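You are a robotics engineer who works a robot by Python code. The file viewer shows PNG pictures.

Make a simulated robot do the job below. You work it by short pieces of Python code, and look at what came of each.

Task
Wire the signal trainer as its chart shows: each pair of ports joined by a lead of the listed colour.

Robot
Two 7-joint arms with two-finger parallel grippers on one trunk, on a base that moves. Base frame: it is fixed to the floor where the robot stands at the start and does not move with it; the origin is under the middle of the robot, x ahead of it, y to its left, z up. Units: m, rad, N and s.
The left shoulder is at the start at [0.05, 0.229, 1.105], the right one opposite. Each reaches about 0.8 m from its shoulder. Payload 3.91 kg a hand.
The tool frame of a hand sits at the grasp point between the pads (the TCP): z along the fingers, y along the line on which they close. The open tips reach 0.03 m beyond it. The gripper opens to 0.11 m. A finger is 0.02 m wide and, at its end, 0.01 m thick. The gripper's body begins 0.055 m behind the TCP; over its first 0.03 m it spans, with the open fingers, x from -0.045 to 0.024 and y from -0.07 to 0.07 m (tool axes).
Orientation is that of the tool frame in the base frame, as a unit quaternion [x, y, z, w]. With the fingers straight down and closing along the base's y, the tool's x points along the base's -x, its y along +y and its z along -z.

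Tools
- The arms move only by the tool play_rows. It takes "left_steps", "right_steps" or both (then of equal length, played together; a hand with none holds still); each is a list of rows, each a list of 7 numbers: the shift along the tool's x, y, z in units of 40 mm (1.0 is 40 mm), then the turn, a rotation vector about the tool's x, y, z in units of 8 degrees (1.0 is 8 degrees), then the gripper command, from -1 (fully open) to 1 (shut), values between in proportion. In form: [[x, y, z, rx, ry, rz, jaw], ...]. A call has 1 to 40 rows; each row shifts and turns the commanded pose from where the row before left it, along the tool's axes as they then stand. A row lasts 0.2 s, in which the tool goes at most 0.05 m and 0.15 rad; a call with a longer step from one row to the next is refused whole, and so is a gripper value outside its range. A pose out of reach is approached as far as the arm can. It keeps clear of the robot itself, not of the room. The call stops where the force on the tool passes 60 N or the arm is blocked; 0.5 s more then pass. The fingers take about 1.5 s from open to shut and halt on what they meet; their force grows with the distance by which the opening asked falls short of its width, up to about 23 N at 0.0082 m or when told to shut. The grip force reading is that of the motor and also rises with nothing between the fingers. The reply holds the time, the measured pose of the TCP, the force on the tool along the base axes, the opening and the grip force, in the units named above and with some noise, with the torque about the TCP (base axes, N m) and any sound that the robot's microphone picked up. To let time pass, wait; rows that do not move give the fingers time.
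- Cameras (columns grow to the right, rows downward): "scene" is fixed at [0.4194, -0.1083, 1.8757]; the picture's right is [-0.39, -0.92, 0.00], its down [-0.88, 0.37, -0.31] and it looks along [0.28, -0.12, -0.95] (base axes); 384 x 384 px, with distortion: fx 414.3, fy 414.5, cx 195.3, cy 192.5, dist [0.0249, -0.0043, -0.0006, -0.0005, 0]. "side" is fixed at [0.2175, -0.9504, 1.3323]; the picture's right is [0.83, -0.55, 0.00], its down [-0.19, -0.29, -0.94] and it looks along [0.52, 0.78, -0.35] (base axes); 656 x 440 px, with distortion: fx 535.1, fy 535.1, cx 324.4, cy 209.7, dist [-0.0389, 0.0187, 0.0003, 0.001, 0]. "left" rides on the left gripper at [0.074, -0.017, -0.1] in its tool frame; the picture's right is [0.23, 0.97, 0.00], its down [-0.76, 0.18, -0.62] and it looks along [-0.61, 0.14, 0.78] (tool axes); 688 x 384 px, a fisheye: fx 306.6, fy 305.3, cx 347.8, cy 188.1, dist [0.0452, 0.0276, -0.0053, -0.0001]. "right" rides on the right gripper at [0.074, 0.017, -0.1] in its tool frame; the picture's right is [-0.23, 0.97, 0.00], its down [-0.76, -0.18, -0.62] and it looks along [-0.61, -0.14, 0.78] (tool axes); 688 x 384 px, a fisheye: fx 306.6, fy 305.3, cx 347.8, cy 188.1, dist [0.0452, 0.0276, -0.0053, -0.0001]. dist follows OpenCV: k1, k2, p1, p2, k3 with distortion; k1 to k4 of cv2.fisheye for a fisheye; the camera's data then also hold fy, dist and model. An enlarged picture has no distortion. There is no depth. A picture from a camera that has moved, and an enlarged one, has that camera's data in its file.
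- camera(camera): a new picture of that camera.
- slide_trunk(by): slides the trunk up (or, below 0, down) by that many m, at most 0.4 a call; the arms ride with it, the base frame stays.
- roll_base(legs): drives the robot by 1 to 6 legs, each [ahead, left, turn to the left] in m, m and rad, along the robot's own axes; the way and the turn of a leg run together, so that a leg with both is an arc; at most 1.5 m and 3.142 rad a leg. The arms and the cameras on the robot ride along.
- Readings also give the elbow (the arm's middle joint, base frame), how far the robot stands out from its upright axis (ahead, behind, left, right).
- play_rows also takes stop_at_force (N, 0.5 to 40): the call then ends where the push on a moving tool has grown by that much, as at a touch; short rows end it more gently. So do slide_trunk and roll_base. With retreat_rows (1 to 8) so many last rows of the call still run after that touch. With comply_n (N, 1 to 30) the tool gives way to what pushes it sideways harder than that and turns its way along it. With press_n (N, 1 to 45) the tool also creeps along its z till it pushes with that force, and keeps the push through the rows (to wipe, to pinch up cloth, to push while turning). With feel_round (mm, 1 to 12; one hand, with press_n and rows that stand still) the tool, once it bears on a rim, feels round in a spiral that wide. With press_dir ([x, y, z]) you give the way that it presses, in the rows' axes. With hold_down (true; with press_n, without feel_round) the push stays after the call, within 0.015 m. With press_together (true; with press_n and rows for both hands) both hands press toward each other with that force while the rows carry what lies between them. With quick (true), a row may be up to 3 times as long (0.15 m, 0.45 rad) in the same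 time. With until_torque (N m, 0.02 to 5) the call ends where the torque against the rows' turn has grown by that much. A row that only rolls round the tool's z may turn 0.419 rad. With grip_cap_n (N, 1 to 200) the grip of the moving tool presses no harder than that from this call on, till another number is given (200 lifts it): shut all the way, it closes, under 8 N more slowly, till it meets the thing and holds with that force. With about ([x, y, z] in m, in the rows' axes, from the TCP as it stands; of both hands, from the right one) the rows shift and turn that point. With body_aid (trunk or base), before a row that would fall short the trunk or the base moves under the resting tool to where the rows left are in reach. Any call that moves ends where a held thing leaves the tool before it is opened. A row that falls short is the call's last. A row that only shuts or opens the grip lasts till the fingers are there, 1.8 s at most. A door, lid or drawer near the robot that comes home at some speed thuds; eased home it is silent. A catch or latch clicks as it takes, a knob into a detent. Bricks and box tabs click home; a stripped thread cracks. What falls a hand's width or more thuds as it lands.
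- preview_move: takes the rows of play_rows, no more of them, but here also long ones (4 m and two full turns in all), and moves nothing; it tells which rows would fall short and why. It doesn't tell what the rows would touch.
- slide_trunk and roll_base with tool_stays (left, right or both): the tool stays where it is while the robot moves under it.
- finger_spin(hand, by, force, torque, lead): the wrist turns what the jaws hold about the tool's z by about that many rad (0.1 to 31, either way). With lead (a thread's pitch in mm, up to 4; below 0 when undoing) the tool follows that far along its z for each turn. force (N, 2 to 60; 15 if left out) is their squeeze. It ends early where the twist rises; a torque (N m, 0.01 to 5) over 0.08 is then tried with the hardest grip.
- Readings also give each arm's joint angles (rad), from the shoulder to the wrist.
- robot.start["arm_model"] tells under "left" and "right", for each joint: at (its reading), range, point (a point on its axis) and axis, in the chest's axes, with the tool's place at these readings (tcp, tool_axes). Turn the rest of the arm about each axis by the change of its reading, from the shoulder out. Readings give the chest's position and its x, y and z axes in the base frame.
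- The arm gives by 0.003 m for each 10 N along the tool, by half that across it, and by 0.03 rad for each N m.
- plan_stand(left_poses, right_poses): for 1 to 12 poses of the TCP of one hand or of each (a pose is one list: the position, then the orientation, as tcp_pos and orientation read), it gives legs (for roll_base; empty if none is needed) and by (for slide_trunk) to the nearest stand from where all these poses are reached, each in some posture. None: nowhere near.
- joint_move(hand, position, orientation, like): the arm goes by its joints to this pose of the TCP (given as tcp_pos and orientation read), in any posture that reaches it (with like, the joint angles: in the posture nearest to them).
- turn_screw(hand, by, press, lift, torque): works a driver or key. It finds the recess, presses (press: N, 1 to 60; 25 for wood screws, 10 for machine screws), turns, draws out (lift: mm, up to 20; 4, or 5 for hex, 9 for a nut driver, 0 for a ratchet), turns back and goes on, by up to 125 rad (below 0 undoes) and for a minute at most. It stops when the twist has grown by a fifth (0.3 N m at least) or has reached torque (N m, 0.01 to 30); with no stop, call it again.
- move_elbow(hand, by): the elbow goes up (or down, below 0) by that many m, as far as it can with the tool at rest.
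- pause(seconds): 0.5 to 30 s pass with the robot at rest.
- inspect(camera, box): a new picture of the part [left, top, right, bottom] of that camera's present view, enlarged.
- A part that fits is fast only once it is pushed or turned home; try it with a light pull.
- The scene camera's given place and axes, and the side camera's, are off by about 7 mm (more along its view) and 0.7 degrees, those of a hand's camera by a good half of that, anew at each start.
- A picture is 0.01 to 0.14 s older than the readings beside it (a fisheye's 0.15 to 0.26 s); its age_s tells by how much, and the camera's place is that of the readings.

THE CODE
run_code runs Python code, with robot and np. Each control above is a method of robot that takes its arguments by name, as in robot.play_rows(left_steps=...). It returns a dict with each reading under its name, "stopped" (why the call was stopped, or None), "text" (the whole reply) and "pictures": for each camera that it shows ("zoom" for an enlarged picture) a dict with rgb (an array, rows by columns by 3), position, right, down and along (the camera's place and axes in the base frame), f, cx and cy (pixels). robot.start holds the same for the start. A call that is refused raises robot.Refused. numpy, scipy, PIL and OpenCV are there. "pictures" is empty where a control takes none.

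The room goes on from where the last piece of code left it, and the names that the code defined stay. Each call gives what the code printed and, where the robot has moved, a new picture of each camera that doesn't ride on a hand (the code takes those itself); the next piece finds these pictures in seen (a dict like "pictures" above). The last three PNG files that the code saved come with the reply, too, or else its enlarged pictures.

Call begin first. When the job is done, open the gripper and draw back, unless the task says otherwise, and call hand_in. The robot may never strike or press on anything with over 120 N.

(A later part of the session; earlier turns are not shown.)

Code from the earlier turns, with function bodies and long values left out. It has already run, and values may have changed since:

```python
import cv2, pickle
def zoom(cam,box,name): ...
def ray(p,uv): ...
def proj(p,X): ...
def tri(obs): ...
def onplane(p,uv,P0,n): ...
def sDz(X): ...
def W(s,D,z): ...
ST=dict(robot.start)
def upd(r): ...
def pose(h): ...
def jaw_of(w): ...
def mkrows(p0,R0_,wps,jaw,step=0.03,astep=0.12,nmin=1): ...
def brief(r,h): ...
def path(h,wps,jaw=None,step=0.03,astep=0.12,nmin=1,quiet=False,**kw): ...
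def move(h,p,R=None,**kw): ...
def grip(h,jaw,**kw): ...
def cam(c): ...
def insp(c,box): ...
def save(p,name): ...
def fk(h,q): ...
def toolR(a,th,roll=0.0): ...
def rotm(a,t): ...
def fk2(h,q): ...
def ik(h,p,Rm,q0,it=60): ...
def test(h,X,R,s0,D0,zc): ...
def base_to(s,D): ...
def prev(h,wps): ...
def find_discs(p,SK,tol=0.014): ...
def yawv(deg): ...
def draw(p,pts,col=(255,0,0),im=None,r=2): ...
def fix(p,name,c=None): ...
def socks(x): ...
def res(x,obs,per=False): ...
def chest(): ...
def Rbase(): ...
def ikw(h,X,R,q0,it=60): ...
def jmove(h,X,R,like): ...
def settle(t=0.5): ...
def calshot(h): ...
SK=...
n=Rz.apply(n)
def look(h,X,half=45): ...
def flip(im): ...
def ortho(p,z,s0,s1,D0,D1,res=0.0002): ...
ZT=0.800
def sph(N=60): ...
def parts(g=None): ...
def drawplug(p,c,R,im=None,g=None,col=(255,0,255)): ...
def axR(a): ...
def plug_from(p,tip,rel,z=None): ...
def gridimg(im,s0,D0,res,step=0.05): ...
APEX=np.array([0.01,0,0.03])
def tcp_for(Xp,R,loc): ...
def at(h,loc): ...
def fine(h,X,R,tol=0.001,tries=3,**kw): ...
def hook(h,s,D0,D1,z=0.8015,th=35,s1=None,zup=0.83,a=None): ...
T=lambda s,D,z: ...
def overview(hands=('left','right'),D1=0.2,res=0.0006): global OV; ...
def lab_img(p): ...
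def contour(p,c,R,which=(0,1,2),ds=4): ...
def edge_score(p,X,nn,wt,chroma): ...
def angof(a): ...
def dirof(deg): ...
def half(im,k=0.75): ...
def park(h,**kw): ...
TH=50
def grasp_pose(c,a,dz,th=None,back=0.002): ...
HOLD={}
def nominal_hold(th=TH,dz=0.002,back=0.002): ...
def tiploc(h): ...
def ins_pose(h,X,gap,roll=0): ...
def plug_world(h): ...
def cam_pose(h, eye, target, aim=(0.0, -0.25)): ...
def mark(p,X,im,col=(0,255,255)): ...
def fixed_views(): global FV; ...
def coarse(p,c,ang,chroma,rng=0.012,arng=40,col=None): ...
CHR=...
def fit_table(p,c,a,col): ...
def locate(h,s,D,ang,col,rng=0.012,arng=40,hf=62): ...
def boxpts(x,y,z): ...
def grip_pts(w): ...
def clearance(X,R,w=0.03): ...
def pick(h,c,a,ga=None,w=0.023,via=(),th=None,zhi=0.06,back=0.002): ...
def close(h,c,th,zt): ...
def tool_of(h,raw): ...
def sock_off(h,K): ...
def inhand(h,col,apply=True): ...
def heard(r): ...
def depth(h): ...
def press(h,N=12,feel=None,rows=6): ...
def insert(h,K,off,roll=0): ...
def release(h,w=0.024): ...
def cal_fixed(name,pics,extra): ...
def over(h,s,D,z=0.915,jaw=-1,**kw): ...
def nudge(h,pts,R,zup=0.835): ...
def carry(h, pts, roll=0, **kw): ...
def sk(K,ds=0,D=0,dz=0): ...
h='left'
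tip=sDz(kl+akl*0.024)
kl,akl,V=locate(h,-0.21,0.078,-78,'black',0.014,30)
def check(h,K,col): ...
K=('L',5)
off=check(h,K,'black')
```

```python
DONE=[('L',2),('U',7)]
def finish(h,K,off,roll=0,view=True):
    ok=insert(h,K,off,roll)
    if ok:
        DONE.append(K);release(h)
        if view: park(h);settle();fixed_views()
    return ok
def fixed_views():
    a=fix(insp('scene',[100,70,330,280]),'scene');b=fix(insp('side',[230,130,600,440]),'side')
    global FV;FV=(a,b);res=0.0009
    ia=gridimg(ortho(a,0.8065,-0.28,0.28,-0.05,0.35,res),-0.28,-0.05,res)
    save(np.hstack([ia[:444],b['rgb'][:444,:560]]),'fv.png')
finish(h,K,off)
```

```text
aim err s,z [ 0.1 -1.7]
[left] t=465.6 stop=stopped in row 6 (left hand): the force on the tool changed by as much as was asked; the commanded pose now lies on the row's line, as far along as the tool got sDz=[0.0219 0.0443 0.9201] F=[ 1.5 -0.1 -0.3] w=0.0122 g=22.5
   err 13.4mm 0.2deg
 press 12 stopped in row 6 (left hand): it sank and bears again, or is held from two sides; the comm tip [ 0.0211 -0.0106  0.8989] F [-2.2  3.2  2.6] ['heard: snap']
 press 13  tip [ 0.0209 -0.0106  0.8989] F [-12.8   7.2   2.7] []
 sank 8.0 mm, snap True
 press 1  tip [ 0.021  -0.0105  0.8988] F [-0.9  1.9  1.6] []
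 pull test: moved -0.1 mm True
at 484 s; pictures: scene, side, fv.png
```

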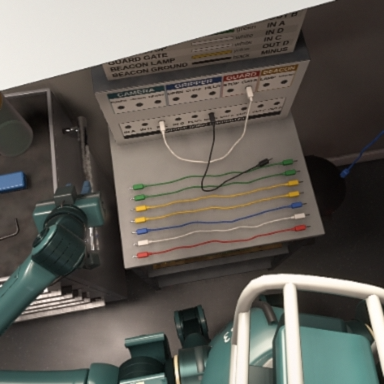

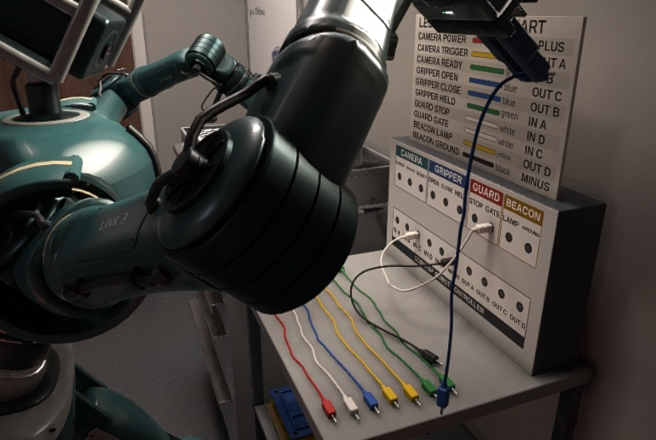

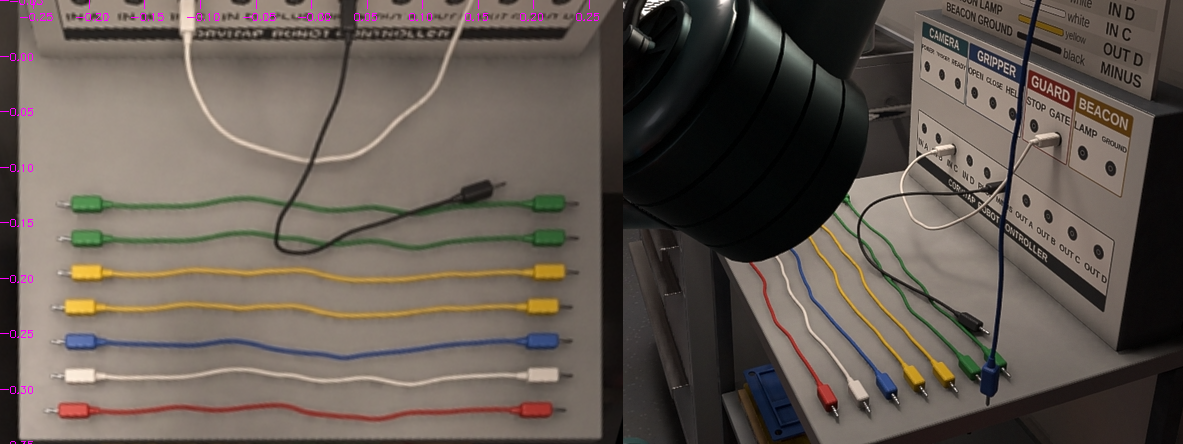

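```python
h='left'
def over(h,s,D,z=0.915,jaw=-1,th=0,**kw):
    return path(h,[(W(s,D,z),toolR(n,th))],jaw=jaw,quiet=True,**kw)
path(h,[(W(-0.22,0.30,1.0),toolR(n,20)),(W(-0.21,0.31,0.915),toolR(n,0))],jaw=-1,quiet=True);print(ST['left_joint angles'])
cw,aw,V=locate(h,-0.211,0.290,-90,'white',0.006,12)
cr,ar,V2=locate(h,-0.216,0.321,-90,'red',0.006,12)
save(flip(half(drawplug(V,cr,axR(ar),drawplug(V,cw,axR(aw))),.5)),'a.png')
print(prev(h,[(W(-0.2,0.30,0.91),toolR(dirof(-60),30)),grasp_pose(cw,aw,0.05),grasp_pose(cw,aw,0.0)]))
```

```text
[1.868, 1.068, -1.934, 2.258, -1.518, 1.4, -1.977]
white plug at [-0.2093  0.289   0.8065] angle -90.6 score 0.29 0.34
red plug at [-0.2151  0.32    0.8065] angle -90.8 score 0.38 0.56
every row is in reach
at 488 s; pictures: scene, side, a.png
```

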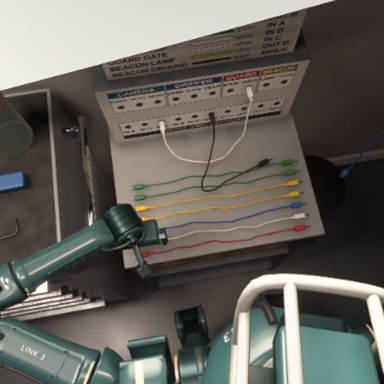

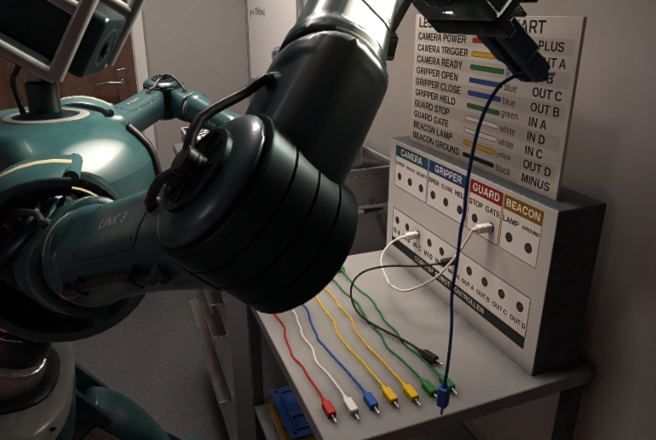

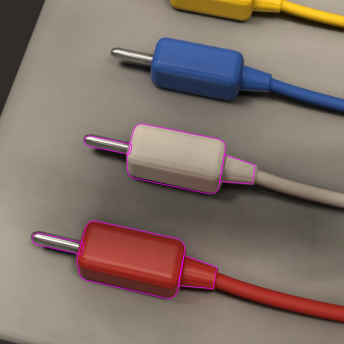

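```python
pick(h,cw,aw,w=0.021,via=[(W(-0.2,0.30,0.91),toolR(dirof(-60),30))],zhi=0.045);print(ST['left_joint angles'])
K=('L',3)
p,R=pose(h)
path(h,[(W(-0.13,0.26,0.91),toolR(dirof(-55),TH))],step=0.014,astep=0.08,quiet=True)
carry(h,[(-0.075,0.13,0.94),sk(K,0,0.08,0.03),sk(K,0,0.04,0.012),sk(K,0,0.012)])
off=check(h,K,'white')
```

```text
clearance panel, table (np.float64(0.2239), np.float64(0.0193))
[left] t=496.7 stop=stopped in row 12 (left hand): the force on the tool changed by as much as was asked; the commanded pose now lies on the row's line, as far along as the tool got sDz=[-0.1902  0.2881  0.8272] F=[0.1 1.2 0.7] w=0.0215 g=0.1
   err 5.3mm 0.2deg
touch [-0.2067  0.2884  0.8003] off [ 0.4397 -0.665 ]
held: width 0.012 force 23.0 dz 0.6 back 2.5
[1.761, 0.316, -2.201, 1.92, -1.588, 1.848, -0.003]
socket offset s,z mm [-1.8  0.8] from 3 of 4
in-hand shift left,up mm -0.3 0.1
at 508 s; pictures: scene, side, a.png
```

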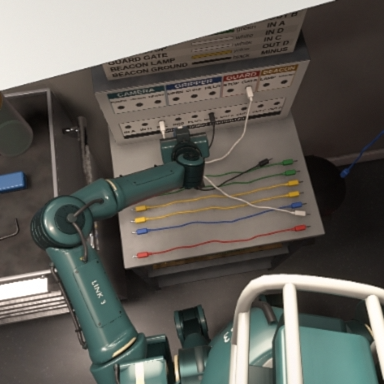

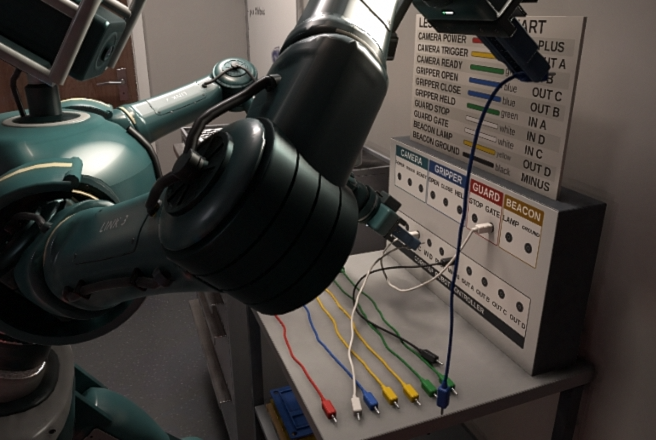

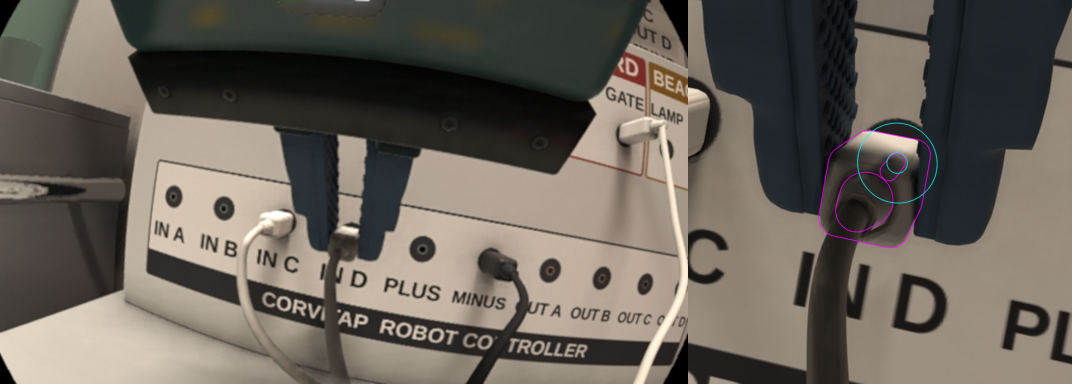

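```python
ok=finish(h,K,off,view=False)
if ok:
    path(h,[(W(-0.16,0.25,1.02),toolR(n,35)),(W(-0.21,0.32,0.915),toolR(n,0))],jaw=-1,quiet=True)
    cr,ar,V2=locate(h,-0.215,0.320,-90,'red',0.008,16)
    pick(h,cr,ar,w=0.024,via=[(W(-0.2,0.32,0.91),toolR(dirof(-60),30))],zhi=0.045);print(ST['left_joint angles'])
    K=('L',4)
    path(h,[(W(-0.12,0.28,0.92),toolR(dirof(-55),TH))],step=0.014,astep=0.08,quiet=True)
    carry(h,[(-0.035,0.14,0.95),sk(K,0,0.08,0.035),sk(K,0,0.04,0.014),sk(K,0,0.012)])
    off=check(h,K,'red')
```

```text
aim err s,z [0.3 0.7]
[left] t=510.5 stop=stopped in row 8 (left hand): the force on the tool changed by as much as was asked; the commanded pose now lies on the row's line, as far along as the tool got sDz=[-0.0651  0.0405  0.9206] F=[ 1.4 -1.4  0.2] w=0.012 g=22.9
   err 10.3mm 0.5deg
 press 12 stopped in row 6 (left hand): it sank and bears again, or is held from two sides; the comm tip [-0.0668 -0.0132  0.8987] F [ 0.4 -0.4  1.6] ['heard: snap']
 press 13  tip [-0.0669 -0.0133  0.8985] F [-11.8   5.1   3.4] []
 sank 7.3 mm, snap True
 press 1  tip [-0.0669 -0.0133  0.8987] F [0.5 0.7 2.1] []
 pull test: moved 0.0 mm True
red plug at [-0.2151  0.3208  0.8065] angle -90.3 score 0.36 0.53
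clearance panel, table (np.float64(0.2562), np.float64(0.0193))
[left] t=539.6 stop=None sDz=[-0.1952  0.319   0.8437] F=[-1.3  0.5  0.2] w=0.0241 g=0.1
   err 3.1mm 0.2deg
[left] t=543.0 stop=stopped in row 12 (left hand): the force on the tool changed by as much as was asked; the commanded pose now lies on the row's line, as far along as the tool got sDz=[-0.1975  0.3235  0.8271] F=[ 0.2  0.6 -0.1] w=0.0241 g=0.0
   err 6.0mm 0.2deg
touch [-0.214   0.3236  0.8001] off [-2.5331  1.4845]
held: width 0.0122 force 23.1 dz 0.5 back 1.0
[1.815, 0.311, -2.262, 2.054, -1.543, 1.787, 0.099]
socket offset s,z mm [0.9 0.8] from 2 of 3
in-hand shift left,up mm -0.2 -0.2
at 554 s; pictures: scene, side, a.png
```

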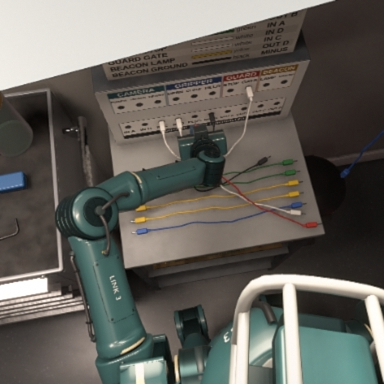

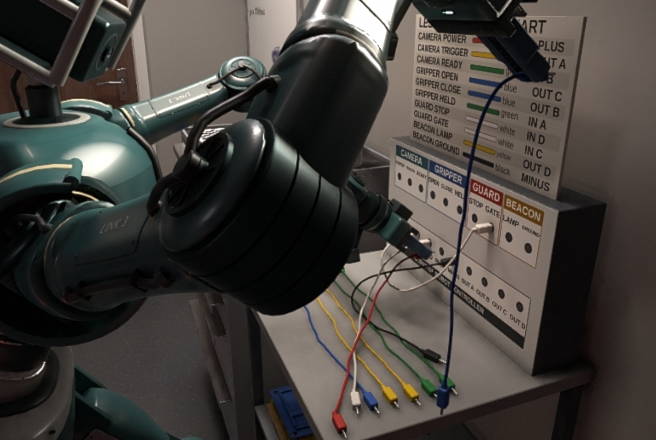

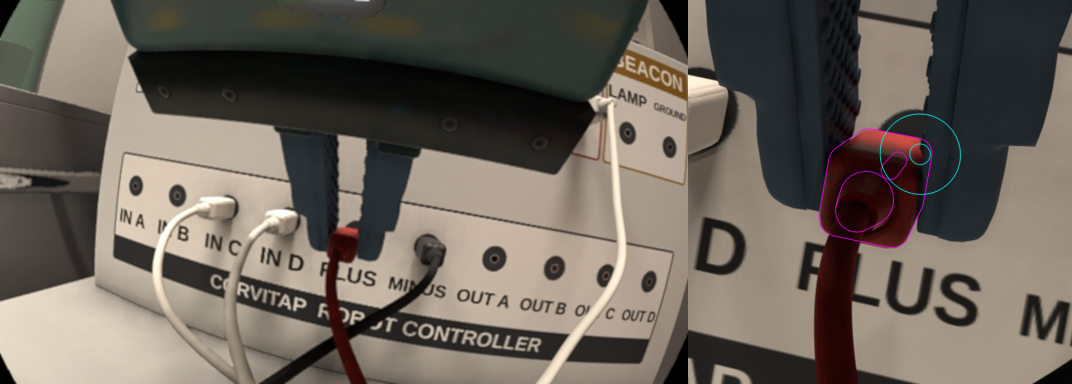

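```python
ok=finish(h,K,off)
```

```text
aim err s,z [-0.3  1.9]
[left] t=558.0 stop=stopped in row 8 (left hand): the force on the tool changed by as much as was asked; the commanded pose now lies on the row's line, as far along as the tool got sDz=[-0.0221  0.0381  0.921 ] F=[ 2.2  0.5 -2.8] w=0.0122 g=23.5
   err 9.2mm 0.5deg
 press 12 stopped in row 6 (left hand): it sank and bears again, or is held from two sides; the comm tip [-0.0224 -0.0131  0.8983] F [-2.8  1.8 -0.1] ['heard: snap']
 press 13  tip [-0.0207 -0.0145  0.8979] F [-11.5   5.    1.9] []
 sank 7.4 mm, snap True
 press 1  tip [-0.0207 -0.0144  0.8979] F [ 0.1 -0.3  1.4] []
 pull test: moved -0.1 mm True
[left] t=575.7 stop=None sDz=[-0.0205  0.1418  0.9958] F=[-0.2  0.1  0. ] w=0.0239 g=0.0
   err 3.5mm 0.1deg
at 579 s; pictures: scene, side, fv.png
```

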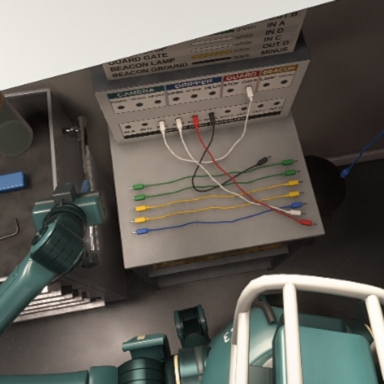

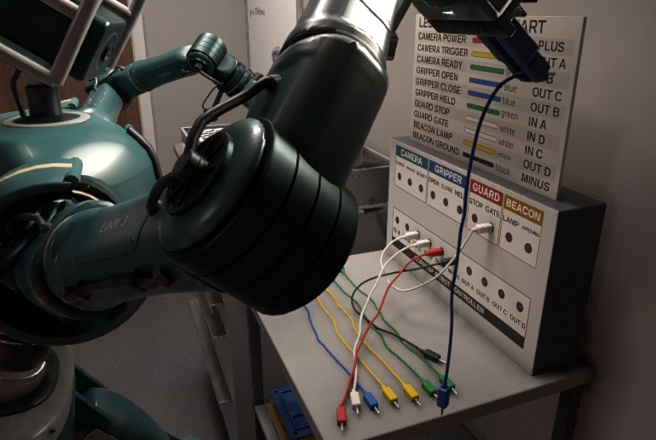

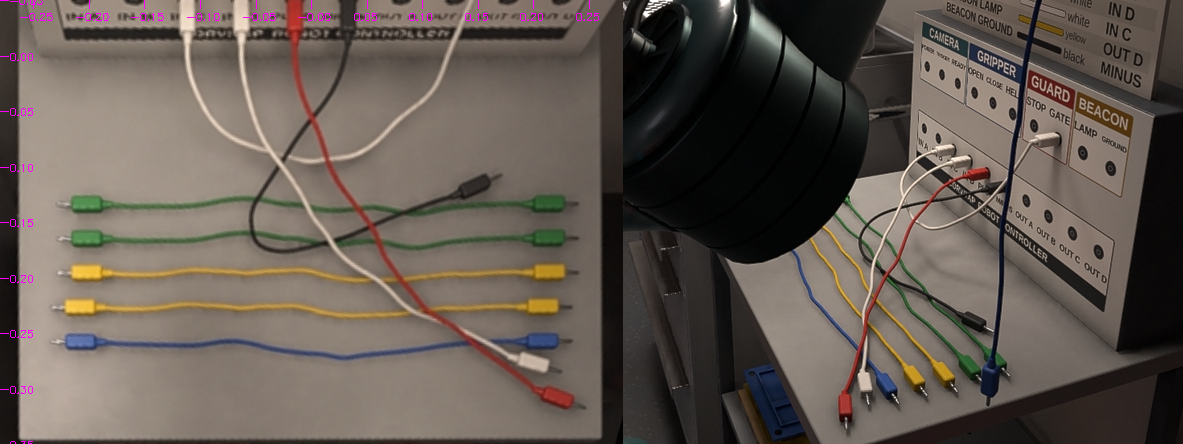

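```python
h='left'
path(h,[(W(-0.05,0.27,1.05),toolR(dirof(10),25)),(W(0.15,0.22,0.93),toolR(dirof(25),0))],jaw=-1,quiet=True);print(ST['left_joint angles'])
cy,ay,V=locate(h,0.213,0.194,90,'yellow',0.006,12)
save(flip(half(drawplug(V,cy,axR(ay)),.5)),'a.png')
VIA=[(W(0.17,0.21,0.93),toolR(dirof(60),30))]
print(prev(h,VIA+[grasp_pose(cy,ay,0.05),grasp_pose(cy,ay,0.0)]))
```

```text
[left] t=582.7 stop=None sDz=[0.1504 0.2184 0.9271] F=[ 0.3  0.2 -0.4] w=0.1095 g=0.0
   err 3.3mm 0.5deg
[1.827, -0.208, -1.887, 1.161, -1.182, 1.342, -2.278]
yellow plug at [0.2142 0.1963 0.8065] angle 89.8 score 0.41 0.67
left hand would fall short: row 6, 7, 8 (row 6: joint 7 at its end (1 is at the shoulder); short by 0.009 m and 0.087 rad; another posture of the arm reaches the last pose; with body_aid the robot looks for a place from which the rows are in reach)
at 583 s; pictures: scene, side, a.png
```

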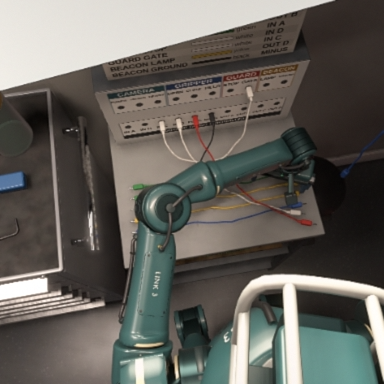

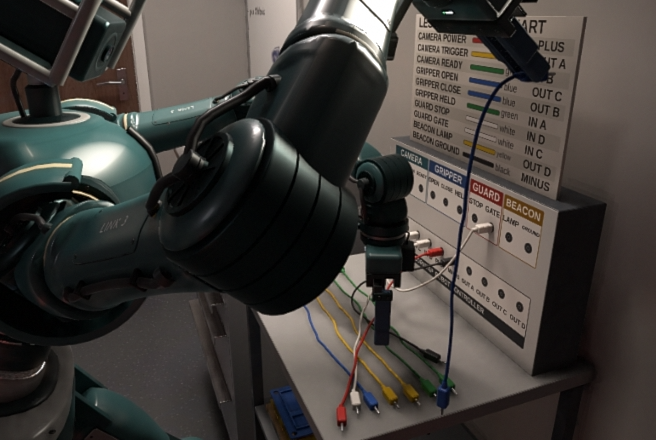

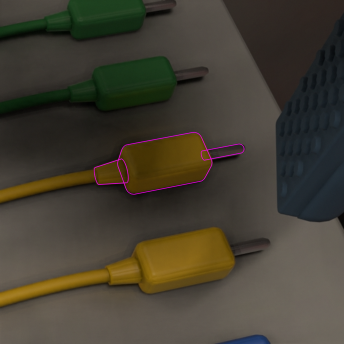

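```python
def flipwrist(h,X,R):
    move(h,X,R,quiet=True);q=np.array(ST[h+'_joint angles']);q1=q.copy()
    q1[4]=q[4]+(np.pi if q[4]<0 else -np.pi);q1[5]=-q[5];q1[6]=q[6]+(np.pi if q[6]<0 else -np.pi)
    c=np.array(ST['chest position']);P=np.array([sDz(c+Rbase()@fk2(h,q+(q1-q)*t)[0]) for t in np.linspace(0,1,15)]);print(P.min(0),P.max(0))
    assert P[:,1].min()>0.12 and P[:,2].min()>1.0
    return jmove(h,X,R,q1)
move(h,W(0.05,0.25,1.02),toolR(dirof(10),20),quiet=True,jaw=jaw_of(0.021))
flipwrist(h,W(-0.12,0.26,1.12),toolR(n,45))
VIA=[(W(0.08,0.23,1.0),toolR(dirof(55),45))]
print(prev(h,VIA+[grasp_pose(cy,ay,0.05),grasp_pose(cy,ay,0.0)]))
```

```text
[left] t=584.9 stop=None sDz=[0.0496 0.2502 1.0242] F=[0.2 0.6 0.5] w=0.0213 g=0.1
   err 4.2mm 0.2deg
[left] t=586.7 stop=None sDz=[-0.1205  0.2587  1.1162] F=[ 0.5 -0.1  0. ] w=0.0213 g=0.1
   err 4.0mm 0.4deg
[-0.1214  0.2305  1.0899] [0.0587 0.3765 1.2338]
[left] t=591.3 stop=None sDz=[-0.1205  0.2606  1.1195] F=[-0.7 -0.4 -0.6] w=0.0213 g=0.0
[2.553, 0.742, -1.962, 2.337, 1.499, -1.292, 1.581]
every row is in reach
at 591 s; pictures: scene, side
```

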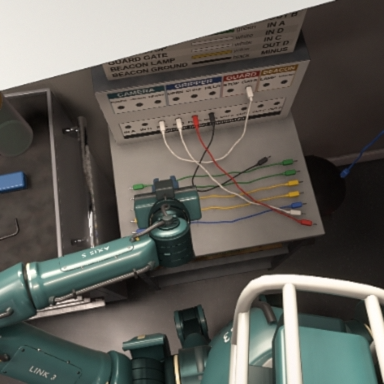

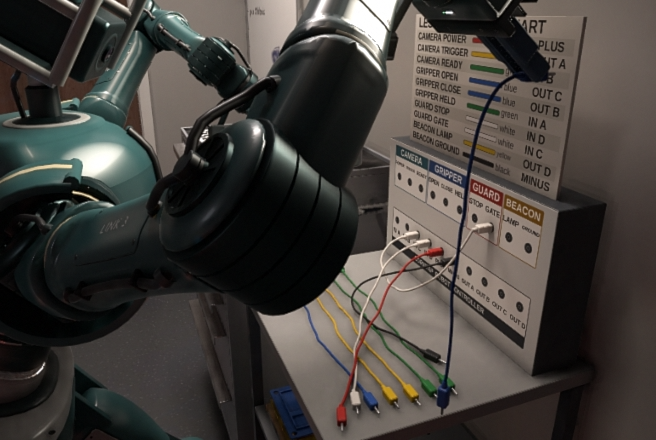

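```python
def lateral(h,c,a,col):
    settle(0.6);V=look(h,c,55);R=axR(a);Xl,uv,nn,wt,_=contour(V,c,R,which=(0,),ds=6)
    g=np.log(cv2.GaussianBlur(V['rgb'].astype(np.float32),(0,0),2.0)+8)
    Y,Zz=[z.ravel() for z in np.meshgrid(np.arange(-5,5.01,.25),np.arange(-3.5,3.51,.25))]
    C=c+R.apply(np.stack([0*Y,Y,Zz],1)/1000);q=uv[None]+(proj(V,C)-proj(V,c))[:,None]
    def S(q):
        q=q.astype(np.float32);return cv2.remap(g,q[...,0],q[...,1],cv2.INTER_LINEAR,borderMode=cv2.BORDER_REPLICATE)
    d=S(q-4*nn)-S(q+4*nn);lum=d.mean(2);ch=d-lum[...,None]
    sc=np.clip(ch@CHR[col],-0.2,0.5)+0.15*np.minimum(np.abs(lum),0.3) if col in CHR else np.clip(-lum,-0.1,0.4) if col=='black' else np.clip(lum,-0.05,0.25)+0.5*np.minimum(np.abs(lum),0.25)
    sc=sc@wt/wt.sum();i=int(np.argmax(sc));print('pre-grasp: left %.1f up %.1f score %.2f'%(Y[i],Zz[i],sc[i]))
    global PG;PG=drawplug(V,C[i],R)
    return c+R.apply([0,Y[i]/1000,0]),Zz[i]/1000,sc[i]
def pick(h,c,a,ga=None,w=0.022,via=(),th=None,zhi=0.05,back=0.002,col=None):
    th=th or TH;ag=a if ga is None else dirof(ga);dzk=0
    X,R=grasp_pose(c,ag,0.0,th,back);cl=clearance(X,R,w);assert cl[0]>0.006,cl
    r=path(h,list(via)+[grasp_pose(c,ag,zhi,th,back)],jaw=jaw_of(w),quiet=True,step=0.022)
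    assert np.linalg.norm(pose(h)[0]-grasp_pose(c,ag,zhi,th,back)[0])<0.01 and (pose(h)[1].inv()*R).magnitude()<0.05,'short'
    move(h,*grasp_pose(c,ag,0.021,th,back),step=0.008,stop_at_force=8,quiet=True)
    if col:
        c2,dzk,sc=lateral(h,c,a,col)
        if sc>0.12: c=c2
        else: dzk=0
    e=fine(h,*grasp_pose(c,ag,0.019,th,back),tol=0.0011,tries=4)
    r=move(h,*grasp_pose(c,ag,-0.005,th,back),step=0.002,stop_at_force=3,quiet=True);zt=at(h,APEX)[2]
    print('touch',sDz(at(h,APEX)),'off',(at(h,APEX)-(c-back*ag))[:2]*1000)
    global LASTC;LASTC=(c,th,zt)
    assert r['stopped'] and zt<ZT+0.0036+max(0,dzk),'touch high'
    return close(h,c,th,zt)
def brief(r,h):
    p,R=pose(h)
    print(f"[{h}] stop={(r['stopped'] or 'None')[:62]} sDz={sDz(p)} F={np.array(r[h+'_wrist_force'])} w={r[h+'_width']}",end=' ')
pick(h,cy,ay,w=0.021,via=VIA,zhi=0.05,col='yellow');print(ST['left_joint angles'])
K=('L',6)
path(h,[(W(0.13,0.19,0.93),toolR(dirof(55),TH))],step=0.014,astep=0.08,quiet=True)
carry(h,[(0.07,0.12,0.95),sk(K,-0.008,0.08,0.035),sk(K,-0.006,0.04,0.014),sk(K,0,0.012)])
off=check(h,K,'yellow');save(flip(half(PG,.4)),'b.png')
```

```text
[left] stop=None sDz=[0.1989 0.1948 0.8771] F=[ 0.  -0.3  0.2] w=0.0213    err 3.5mm 0.2deg
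pre-grasp: left -1.5 up 0.0 score 0.45
[left] stop=stopped in row 13 (left hand): the force on the tool changed b sDz=[0.1953 0.1971 0.8267] F=[0.  0.2 0.6] w=0.021    err 4.8mm 0.4deg
touch [0.2118 0.1973 0.7998] off [0.5661 0.2814]
held: width 0.0122 force 23.0 dz 0.8 back 2.2
[1.408, 0.101, -1.756, 1.34, 1.909, -0.534, -0.585]
socket offset s,z mm [ 0.4 -0.2] from 3 of 3
in-hand shift left,up mm -0.2 -0.0
at 613 s; pictures: scene, side, a.png, b.png
```

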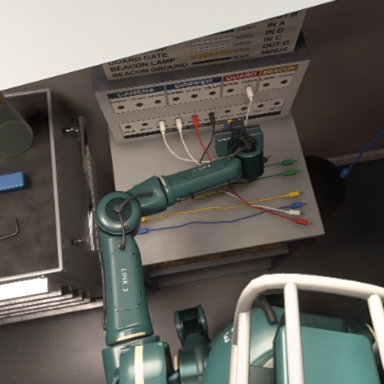

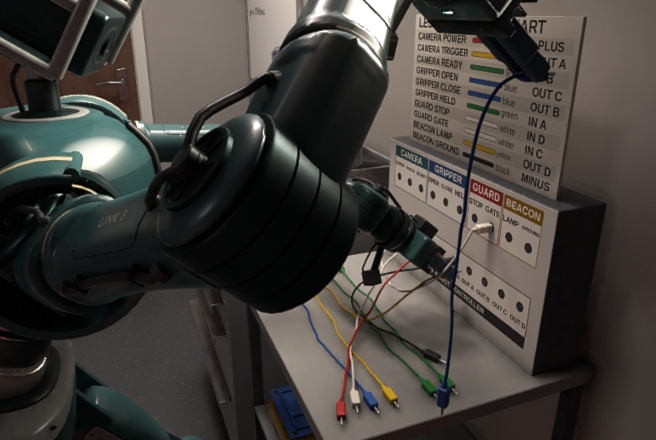

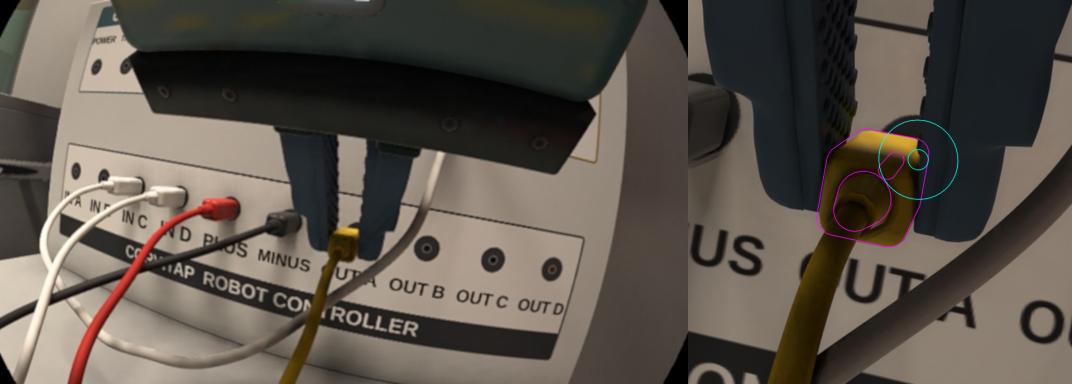

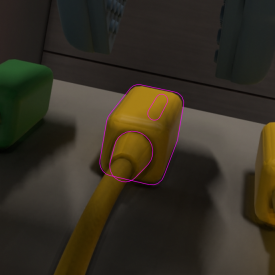

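```python
ok=finish(h,K,off)
```

```text
aim err s,z [ 0.6 -0.3]
[left] stop=stopped in row 8 (left hand): the force on the tool changed by sDz=[0.0644 0.039  0.9207] F=[ 2.7 -0.8 -0.6] w=0.0121    err 8.9mm 0.2deg
 press 12 stopped in row 6 (left hand): it sank and bears again, or is held from two sides; the comm tip [ 0.0656 -0.0128  0.8992] F [-2.4  2.   2. ] ['heard: snap']
 press 13  tip [ 0.0652 -0.0139  0.8988] F [-13.8   7.9   0.9] []
 sank 6.6 mm, snap True
 press 1  tip [ 0.0652 -0.0138  0.8988] F [-2.3  1.5  2.5] []
 pull test: moved 0.1 mm True
[left] stop=None sDz=[-0.2873  0.2409  1.122 ] F=[ 0.7 -0.4  0.6] w=0.0241    err 3.5mm 0.2deg
at 640 s; pictures: scene, side, fv.png
```

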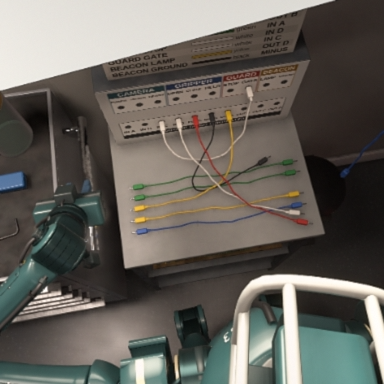

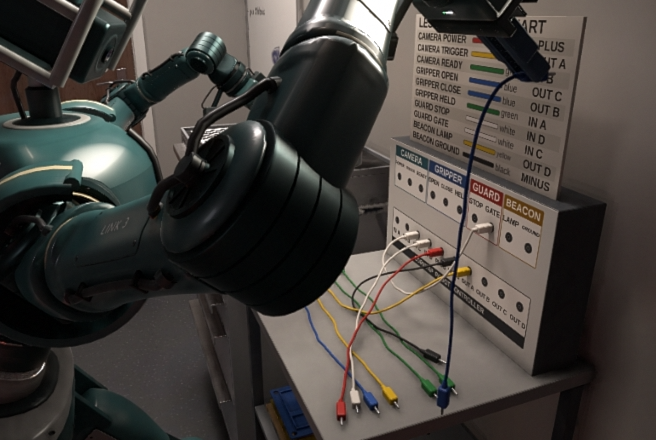

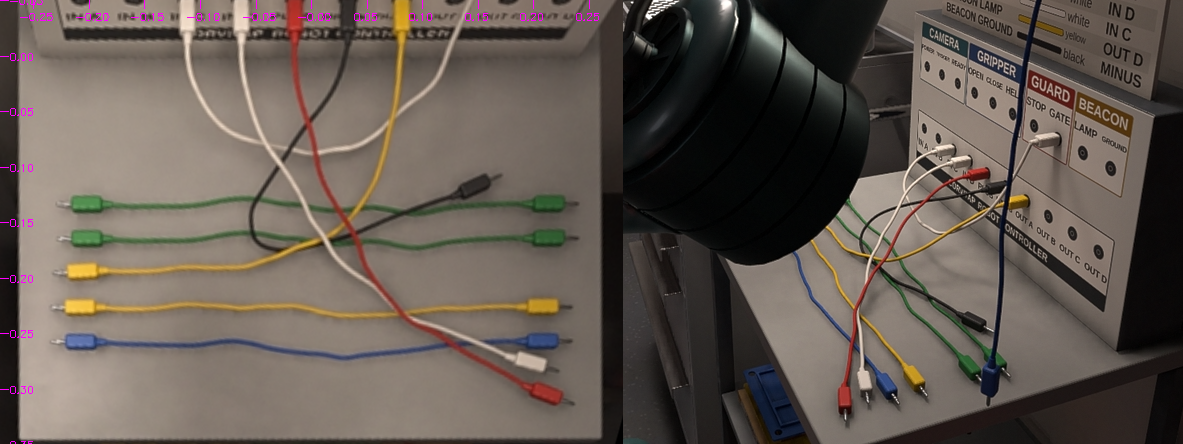

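```python
h='right';settle()
s0,c0=fix(cam('side'),'side'),fix(cam('scene'),'scene')
X,e=tri([(s0,(442.5,398)),(c0,(345,173))]);T0=at(h,tiploc(h));print(sDz(X),e,sDz(T0),sDz(X)-sDz(T0))
def tip_pose(h,s,D,z,ang=0):
    R=axR(dirof(ang))*HOLD[h][1].inv();return tcp_for(W(s,D,z),R,tiploc(h)),R
def hang_pose(h,s,D,z,ang):
    a=dirof(ang);q=sDz(W(s,D,z)+0.058*a);return tip_pose(h,*q,ang)
wp=[hang_pose(h,0.15,0.27,1.27,-20),hang_pose(h,-0.09,0.31,1.27,-40),hang_pose(h,-0.09,0.31,1.23,-40),hang_pose(h,0.0,0.31,1.16,-40),hang_pose(h,0.09,0.27,1.05,-25),tip_pose(h,0.14,0.12,0.97),tip_pose(h,0.135,0.02,0.905)]
print(prev(h,wp))
```

```text
[0.3228 0.2179 0.8901] [0.0006166953525546411, 0.0006166953525545223] [0.3274 0.1286 1.269 ] [-0.0046  0.0893 -0.3789]
every row is in reach
at 641 s; pictures: scene, side
```

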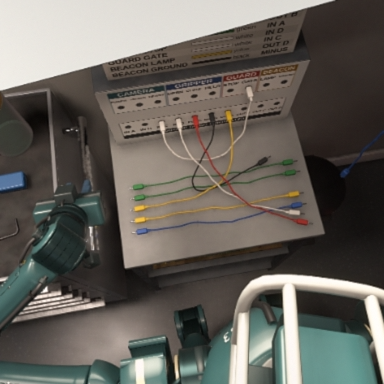

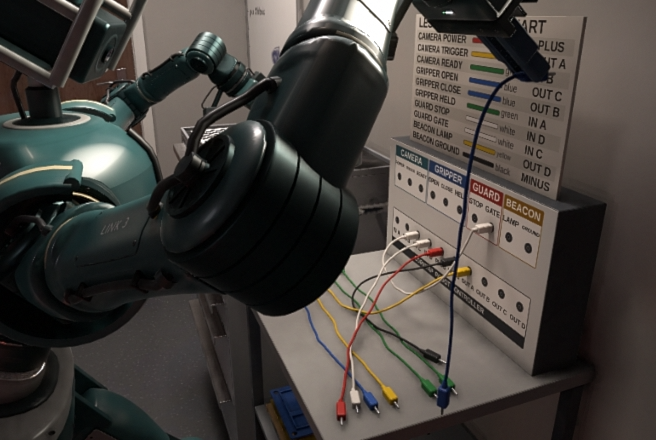

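```python
def hang_pose(h,s,D,z,ang):
    a=dirof(ang);q=sDz(W(s,D,z)+0.089*a);return tip_pose(h,*q,ang)
path(h,[hang_pose(h,0.15,0.29,1.27,-20),hang_pose(h,-0.10,0.30,1.24,-45)],step=0.012,astep=0.06);settle(3)
path(h,[hang_pose(h,-0.10,0.30,1.205,-45),hang_pose(h,-0.075,0.305,1.185,-45),hang_pose(h,-0.04,0.305,1.15,-45),hang_pose(h,0.02,0.305,1.10,-45)],step=0.007,astep=0.06);settle(1)
save(flip(cam(h)['rgb']),'a.png')
```

```text
[right] stop=None sDz=[-0.1301  0.2669  1.2626] F=[ 0.3 -0.1 -1.6] w=0.012    err 3.0mm 0.2deg
[right] stop=None sDz=[-0.0144  0.2766  1.1209] F=[ 0.6  0.5 -0.5] w=0.012    err 4.4mm 0.3deg
at 660 s; pictures: scene, side, a.png
```

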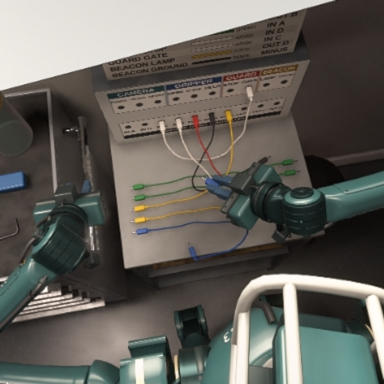

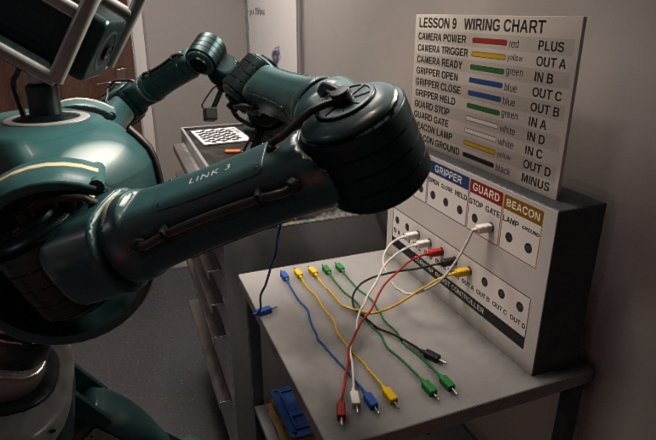

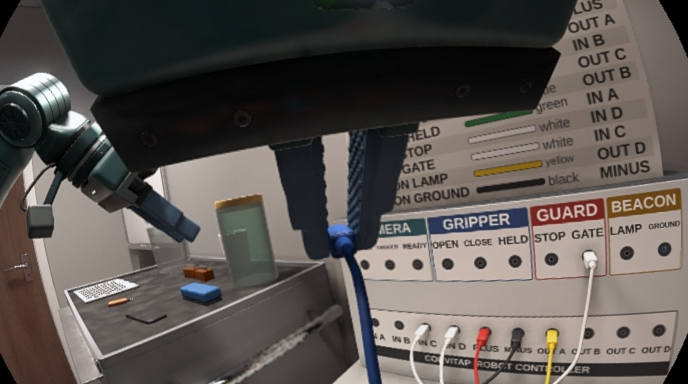

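```python
K=('L',7)
path(h,[hang_pose(h,0.08,0.27,1.05,-25),tip_pose(h,0.135,0.11,0.975),tip_pose(h,0.135,0.06,0.935),tip_pose(h,0.13,0.015,0.905),ins_pose(h,SK[K],0.012)],step=0.010,astep=0.06)
off=check(h,K,'blue')
```

```text
[right] stop=None sDz=[0.1111 0.059  0.9189] F=[ 1.  -0.4  0. ] w=0.012    err 2.8mm 0.4deg
socket offset s,z mm [-0.9  1.3] from 1 of 1
in-hand shift left,up mm 1.3 1.2
at 669 s; pictures: scene, side, a.png
```

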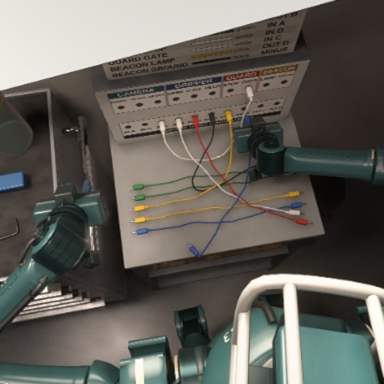

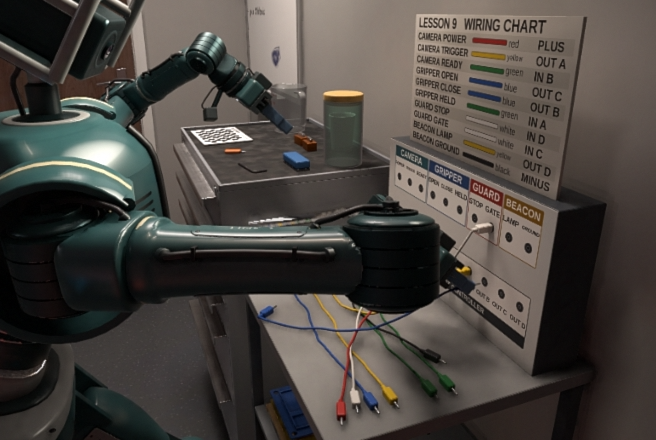

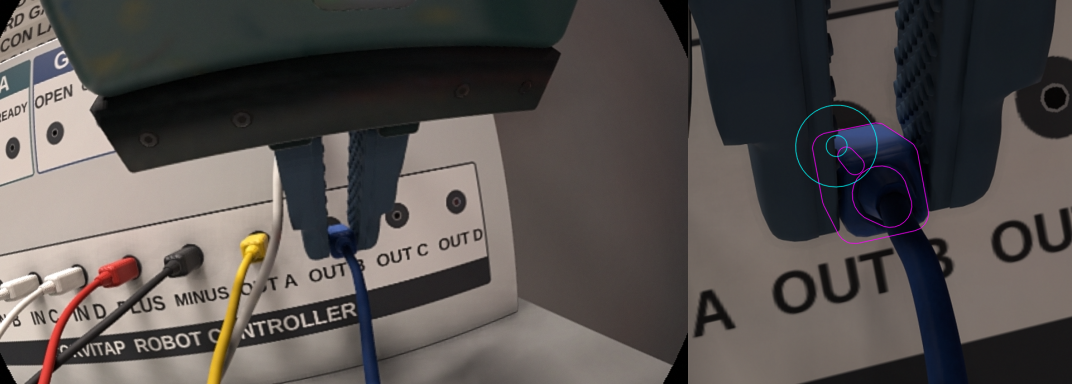

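```python
ok=finish(h,K,off)
```

```text
aim err s,z [-0.2 -0.7]
[right] stop=stopped in row 3 (right hand): the force on the tool changed b sDz=[0.1085 0.0478 0.9207] F=[-0.5 -2.4 -0.1] w=0.012    err 18.3mm 0.7deg
 press 12 stopped in row 6 (right hand): it sank and bears again, or is held from two sides; the com tip [ 0.1087 -0.0083  0.8991] F [-3.7  0.2  0.4] ['heard: snap']
 press 13  tip [ 0.1087 -0.0083  0.8991] F [-13.6   0.    1.7] []
 sank 10.7 mm, snap True
 press 1  tip [ 0.1087 -0.0083  0.8993] F [-2.   0.1  2.3] []
 pull test: moved 0.1 mm True
[right] stop=None sDz=[0.2883 0.2237 1.2422] F=[-0.5  0.1  0.7] w=0.0238    err 4.7mm 0.5deg
at 693 s; pictures: scene, side, fv.png
```

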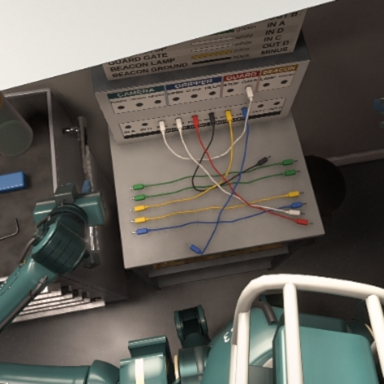

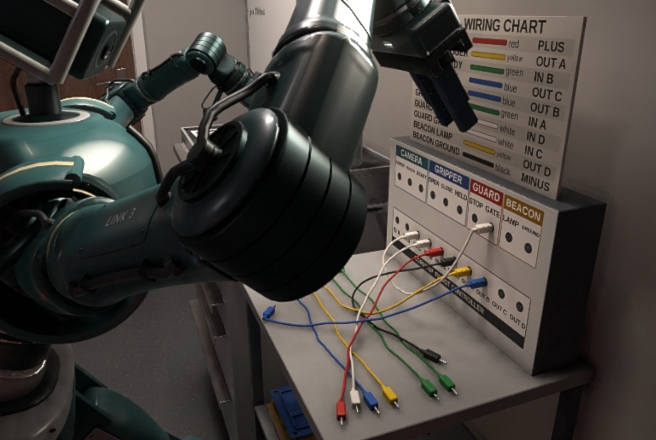

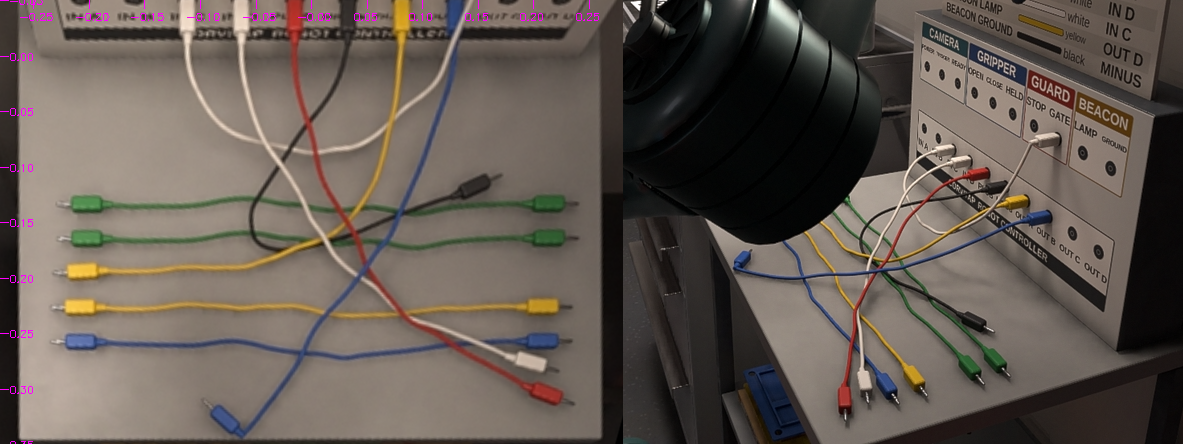

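```python
h='right'
path(h,[(W(0.12,0.28,1.08),toolR(n,25)),(W(-0.06,0.33,0.92),toolR(dirof(-10),0))],jaw=-1,quiet=True);print(ST['right_joint angles'])
cb,ab,V=locate(h,-0.078,0.325,-44,'blue',0.008,20)
save(flip(half(drawplug(V,cb,axR(ab)),.5)),'a.png')
VIA=[(W(-0.06,0.33,0.92),toolR(dirof(-30),30))]
print(prev(h,VIA+[grasp_pose(cb,ab,0.05),grasp_pose(cb,ab,0.0)]))
```

```text
[right] stop=None sDz=[-0.0591  0.3341  0.9167] F=[0.7 0.1 0.4] w=0.1101    err 5.3mm 0.3deg
[1.728, 0.033, -1.71, 1.801, -1.449, 1.403, -1.581]
blue plug at [-0.0789  0.326   0.8065] angle -47.9 score 0.37 0.45
right hand would fall short: row 6 (row 6: joint 5 at its end (1 is at the shoulder); short by 0.027 m and 0.0 rad; another posture of the arm reaches the last pose; with body_aid the robot looks for a place from which the rows are in reach)
at 697 s; pictures: scene, side, a.png
```

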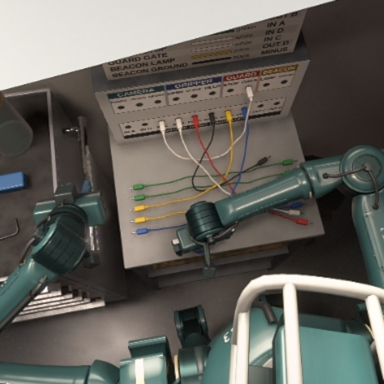

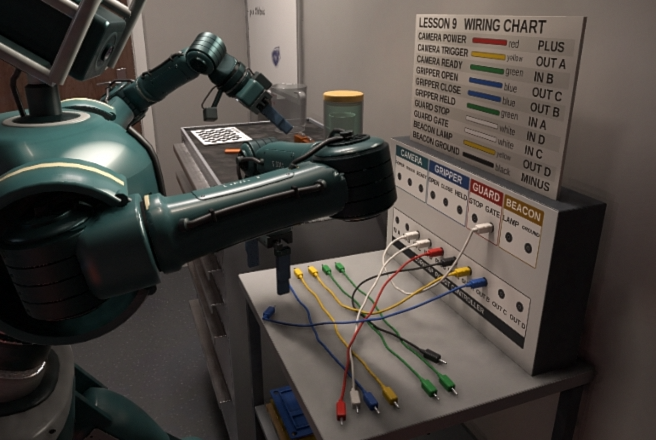

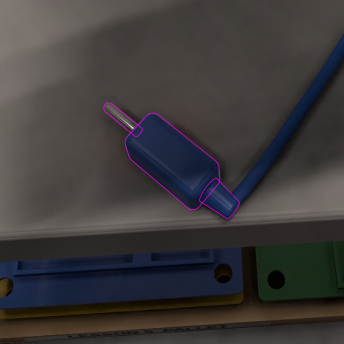

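```python
t=prev(h,VIA+[grasp_pose(cb,ab,0.05,38),grasp_pose(cb,ab,-0.005,38)]);print(t)
if t.startswith('every'):
    pick(h,cb,ab,w=0.026,via=VIA,zhi=0.05,col='blue',th=38,back=0.004);print(ST['right_joint angles'])
    K=('U',4)
    carry(h,[(-0.07,0.24,0.92),(-0.04,0.15,1.0),sk(K,0,0.06,0.005),sk(K,0,0.012)])
    off=check(h,K,'blue')
```

```text
every row is in reach
pre-grasp: left 1.0 up -1.2 score 0.38
[right] stop=stopped in row 12 (right hand): the force on the tool changed  sDz=[-0.0669  0.3374  0.8293] F=[ 0.3 -1.1  0.5] w=0.0255    err 5.0mm 0.4deg
touch [-0.0747  0.3304  0.7995] off [-1.3778 -1.6039]
held: width 0.012 force 22.9 dz 0.5 back 5.9
[1.684, 0.14, -2.005, 2.203, -2.459, 1.042, -1.581]
[right] stop=None sDz=[-0.0209  0.0558  1.0195] F=[ 0.1  0.5 -0.6] w=0.012    err 3.7mm 0.1deg
socket offset s,z mm [-1.3  0.5] from 4 of 4
in-hand shift left,up mm 0.1 -0.2
at 716 s; pictures: scene, side, a.png
```

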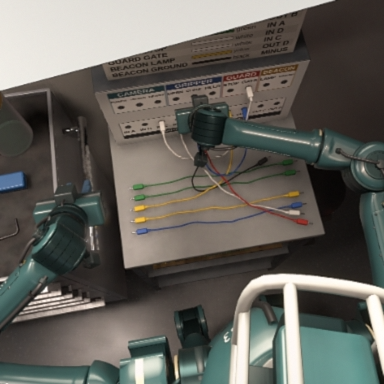

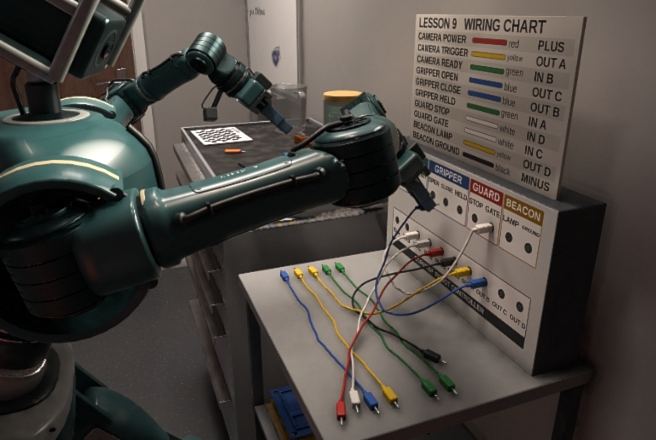

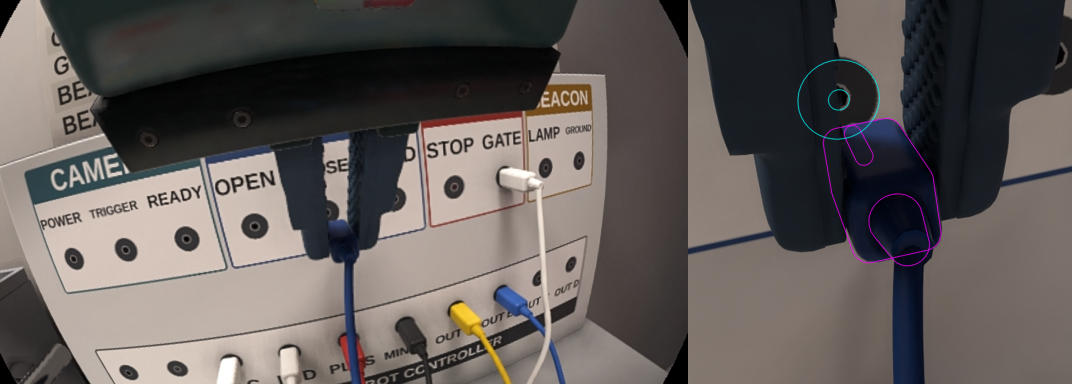

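```python
ok=finish(h,K,off)
if ok:
    path(h,[(W(0.22,0.2,1.05),toolR(n,20)),(W(0.19,0.17,0.93),toolR(n,0))],jaw=jaw_of(0.09),quiet=True)
    ck,ak,V=locate(h,0.148,0.118,62,'black',0.008,20)
    save(flip(half(drawplug(V,ck,axR(ak)),.5)),'a.png')
```

```text
[right] stop=None sDz=[-0.0258  0.0488  1.0261] F=[1.2 0.3 0.9] w=0.012    err 3.6mm 0.1deg
 aim err s,z [0.3 0.2]
[right] stop=stopped in row 8 (right hand): the force on the tool changed b sDz=[-0.0213  0.0366  1.0218] F=[ 1.9 -0.6 -0.4] w=0.012    err 9.0mm 0.4deg
 press 12 stopped in row 6 (right hand): it sank and bears again, or is held from two sides; the com tip [-0.0235 -0.014   0.9981] F [ 0.1 -0.2  1.5] ['heard: snap']
 press 13  tip [-0.0231 -0.0155  0.9998] F [-14.3  -0.3   2.8] []
 sank 8.1 mm, snap True
 press 1  tip [-0.0231 -0.0154  0.9999] F [-1.7  0.6  1.6] []
 pull test: moved 0.1 mm True
[right] stop=None sDz=[-0.0248  0.1264  1.1111] F=[-0.7  0.4  0.1] w=0.0239    err 3.8mm 0.2deg
[right] stop=None sDz=[0.286  0.2217 1.2365] F=[-0.8 -0.3 -1. ] w=0.0239    err 5.6mm 0.3deg
[right] stop=None sDz=[0.1931 0.1669 0.9327] F=[ 0.6 -0.7  0.2] w=0.0903    err 5.1mm 0.4deg
black plug at [0.1466 0.1188 0.8065] angle 66.4 score 0.29 0.33
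at 746 s; pictures: scene, side, fv.png, a.png
```

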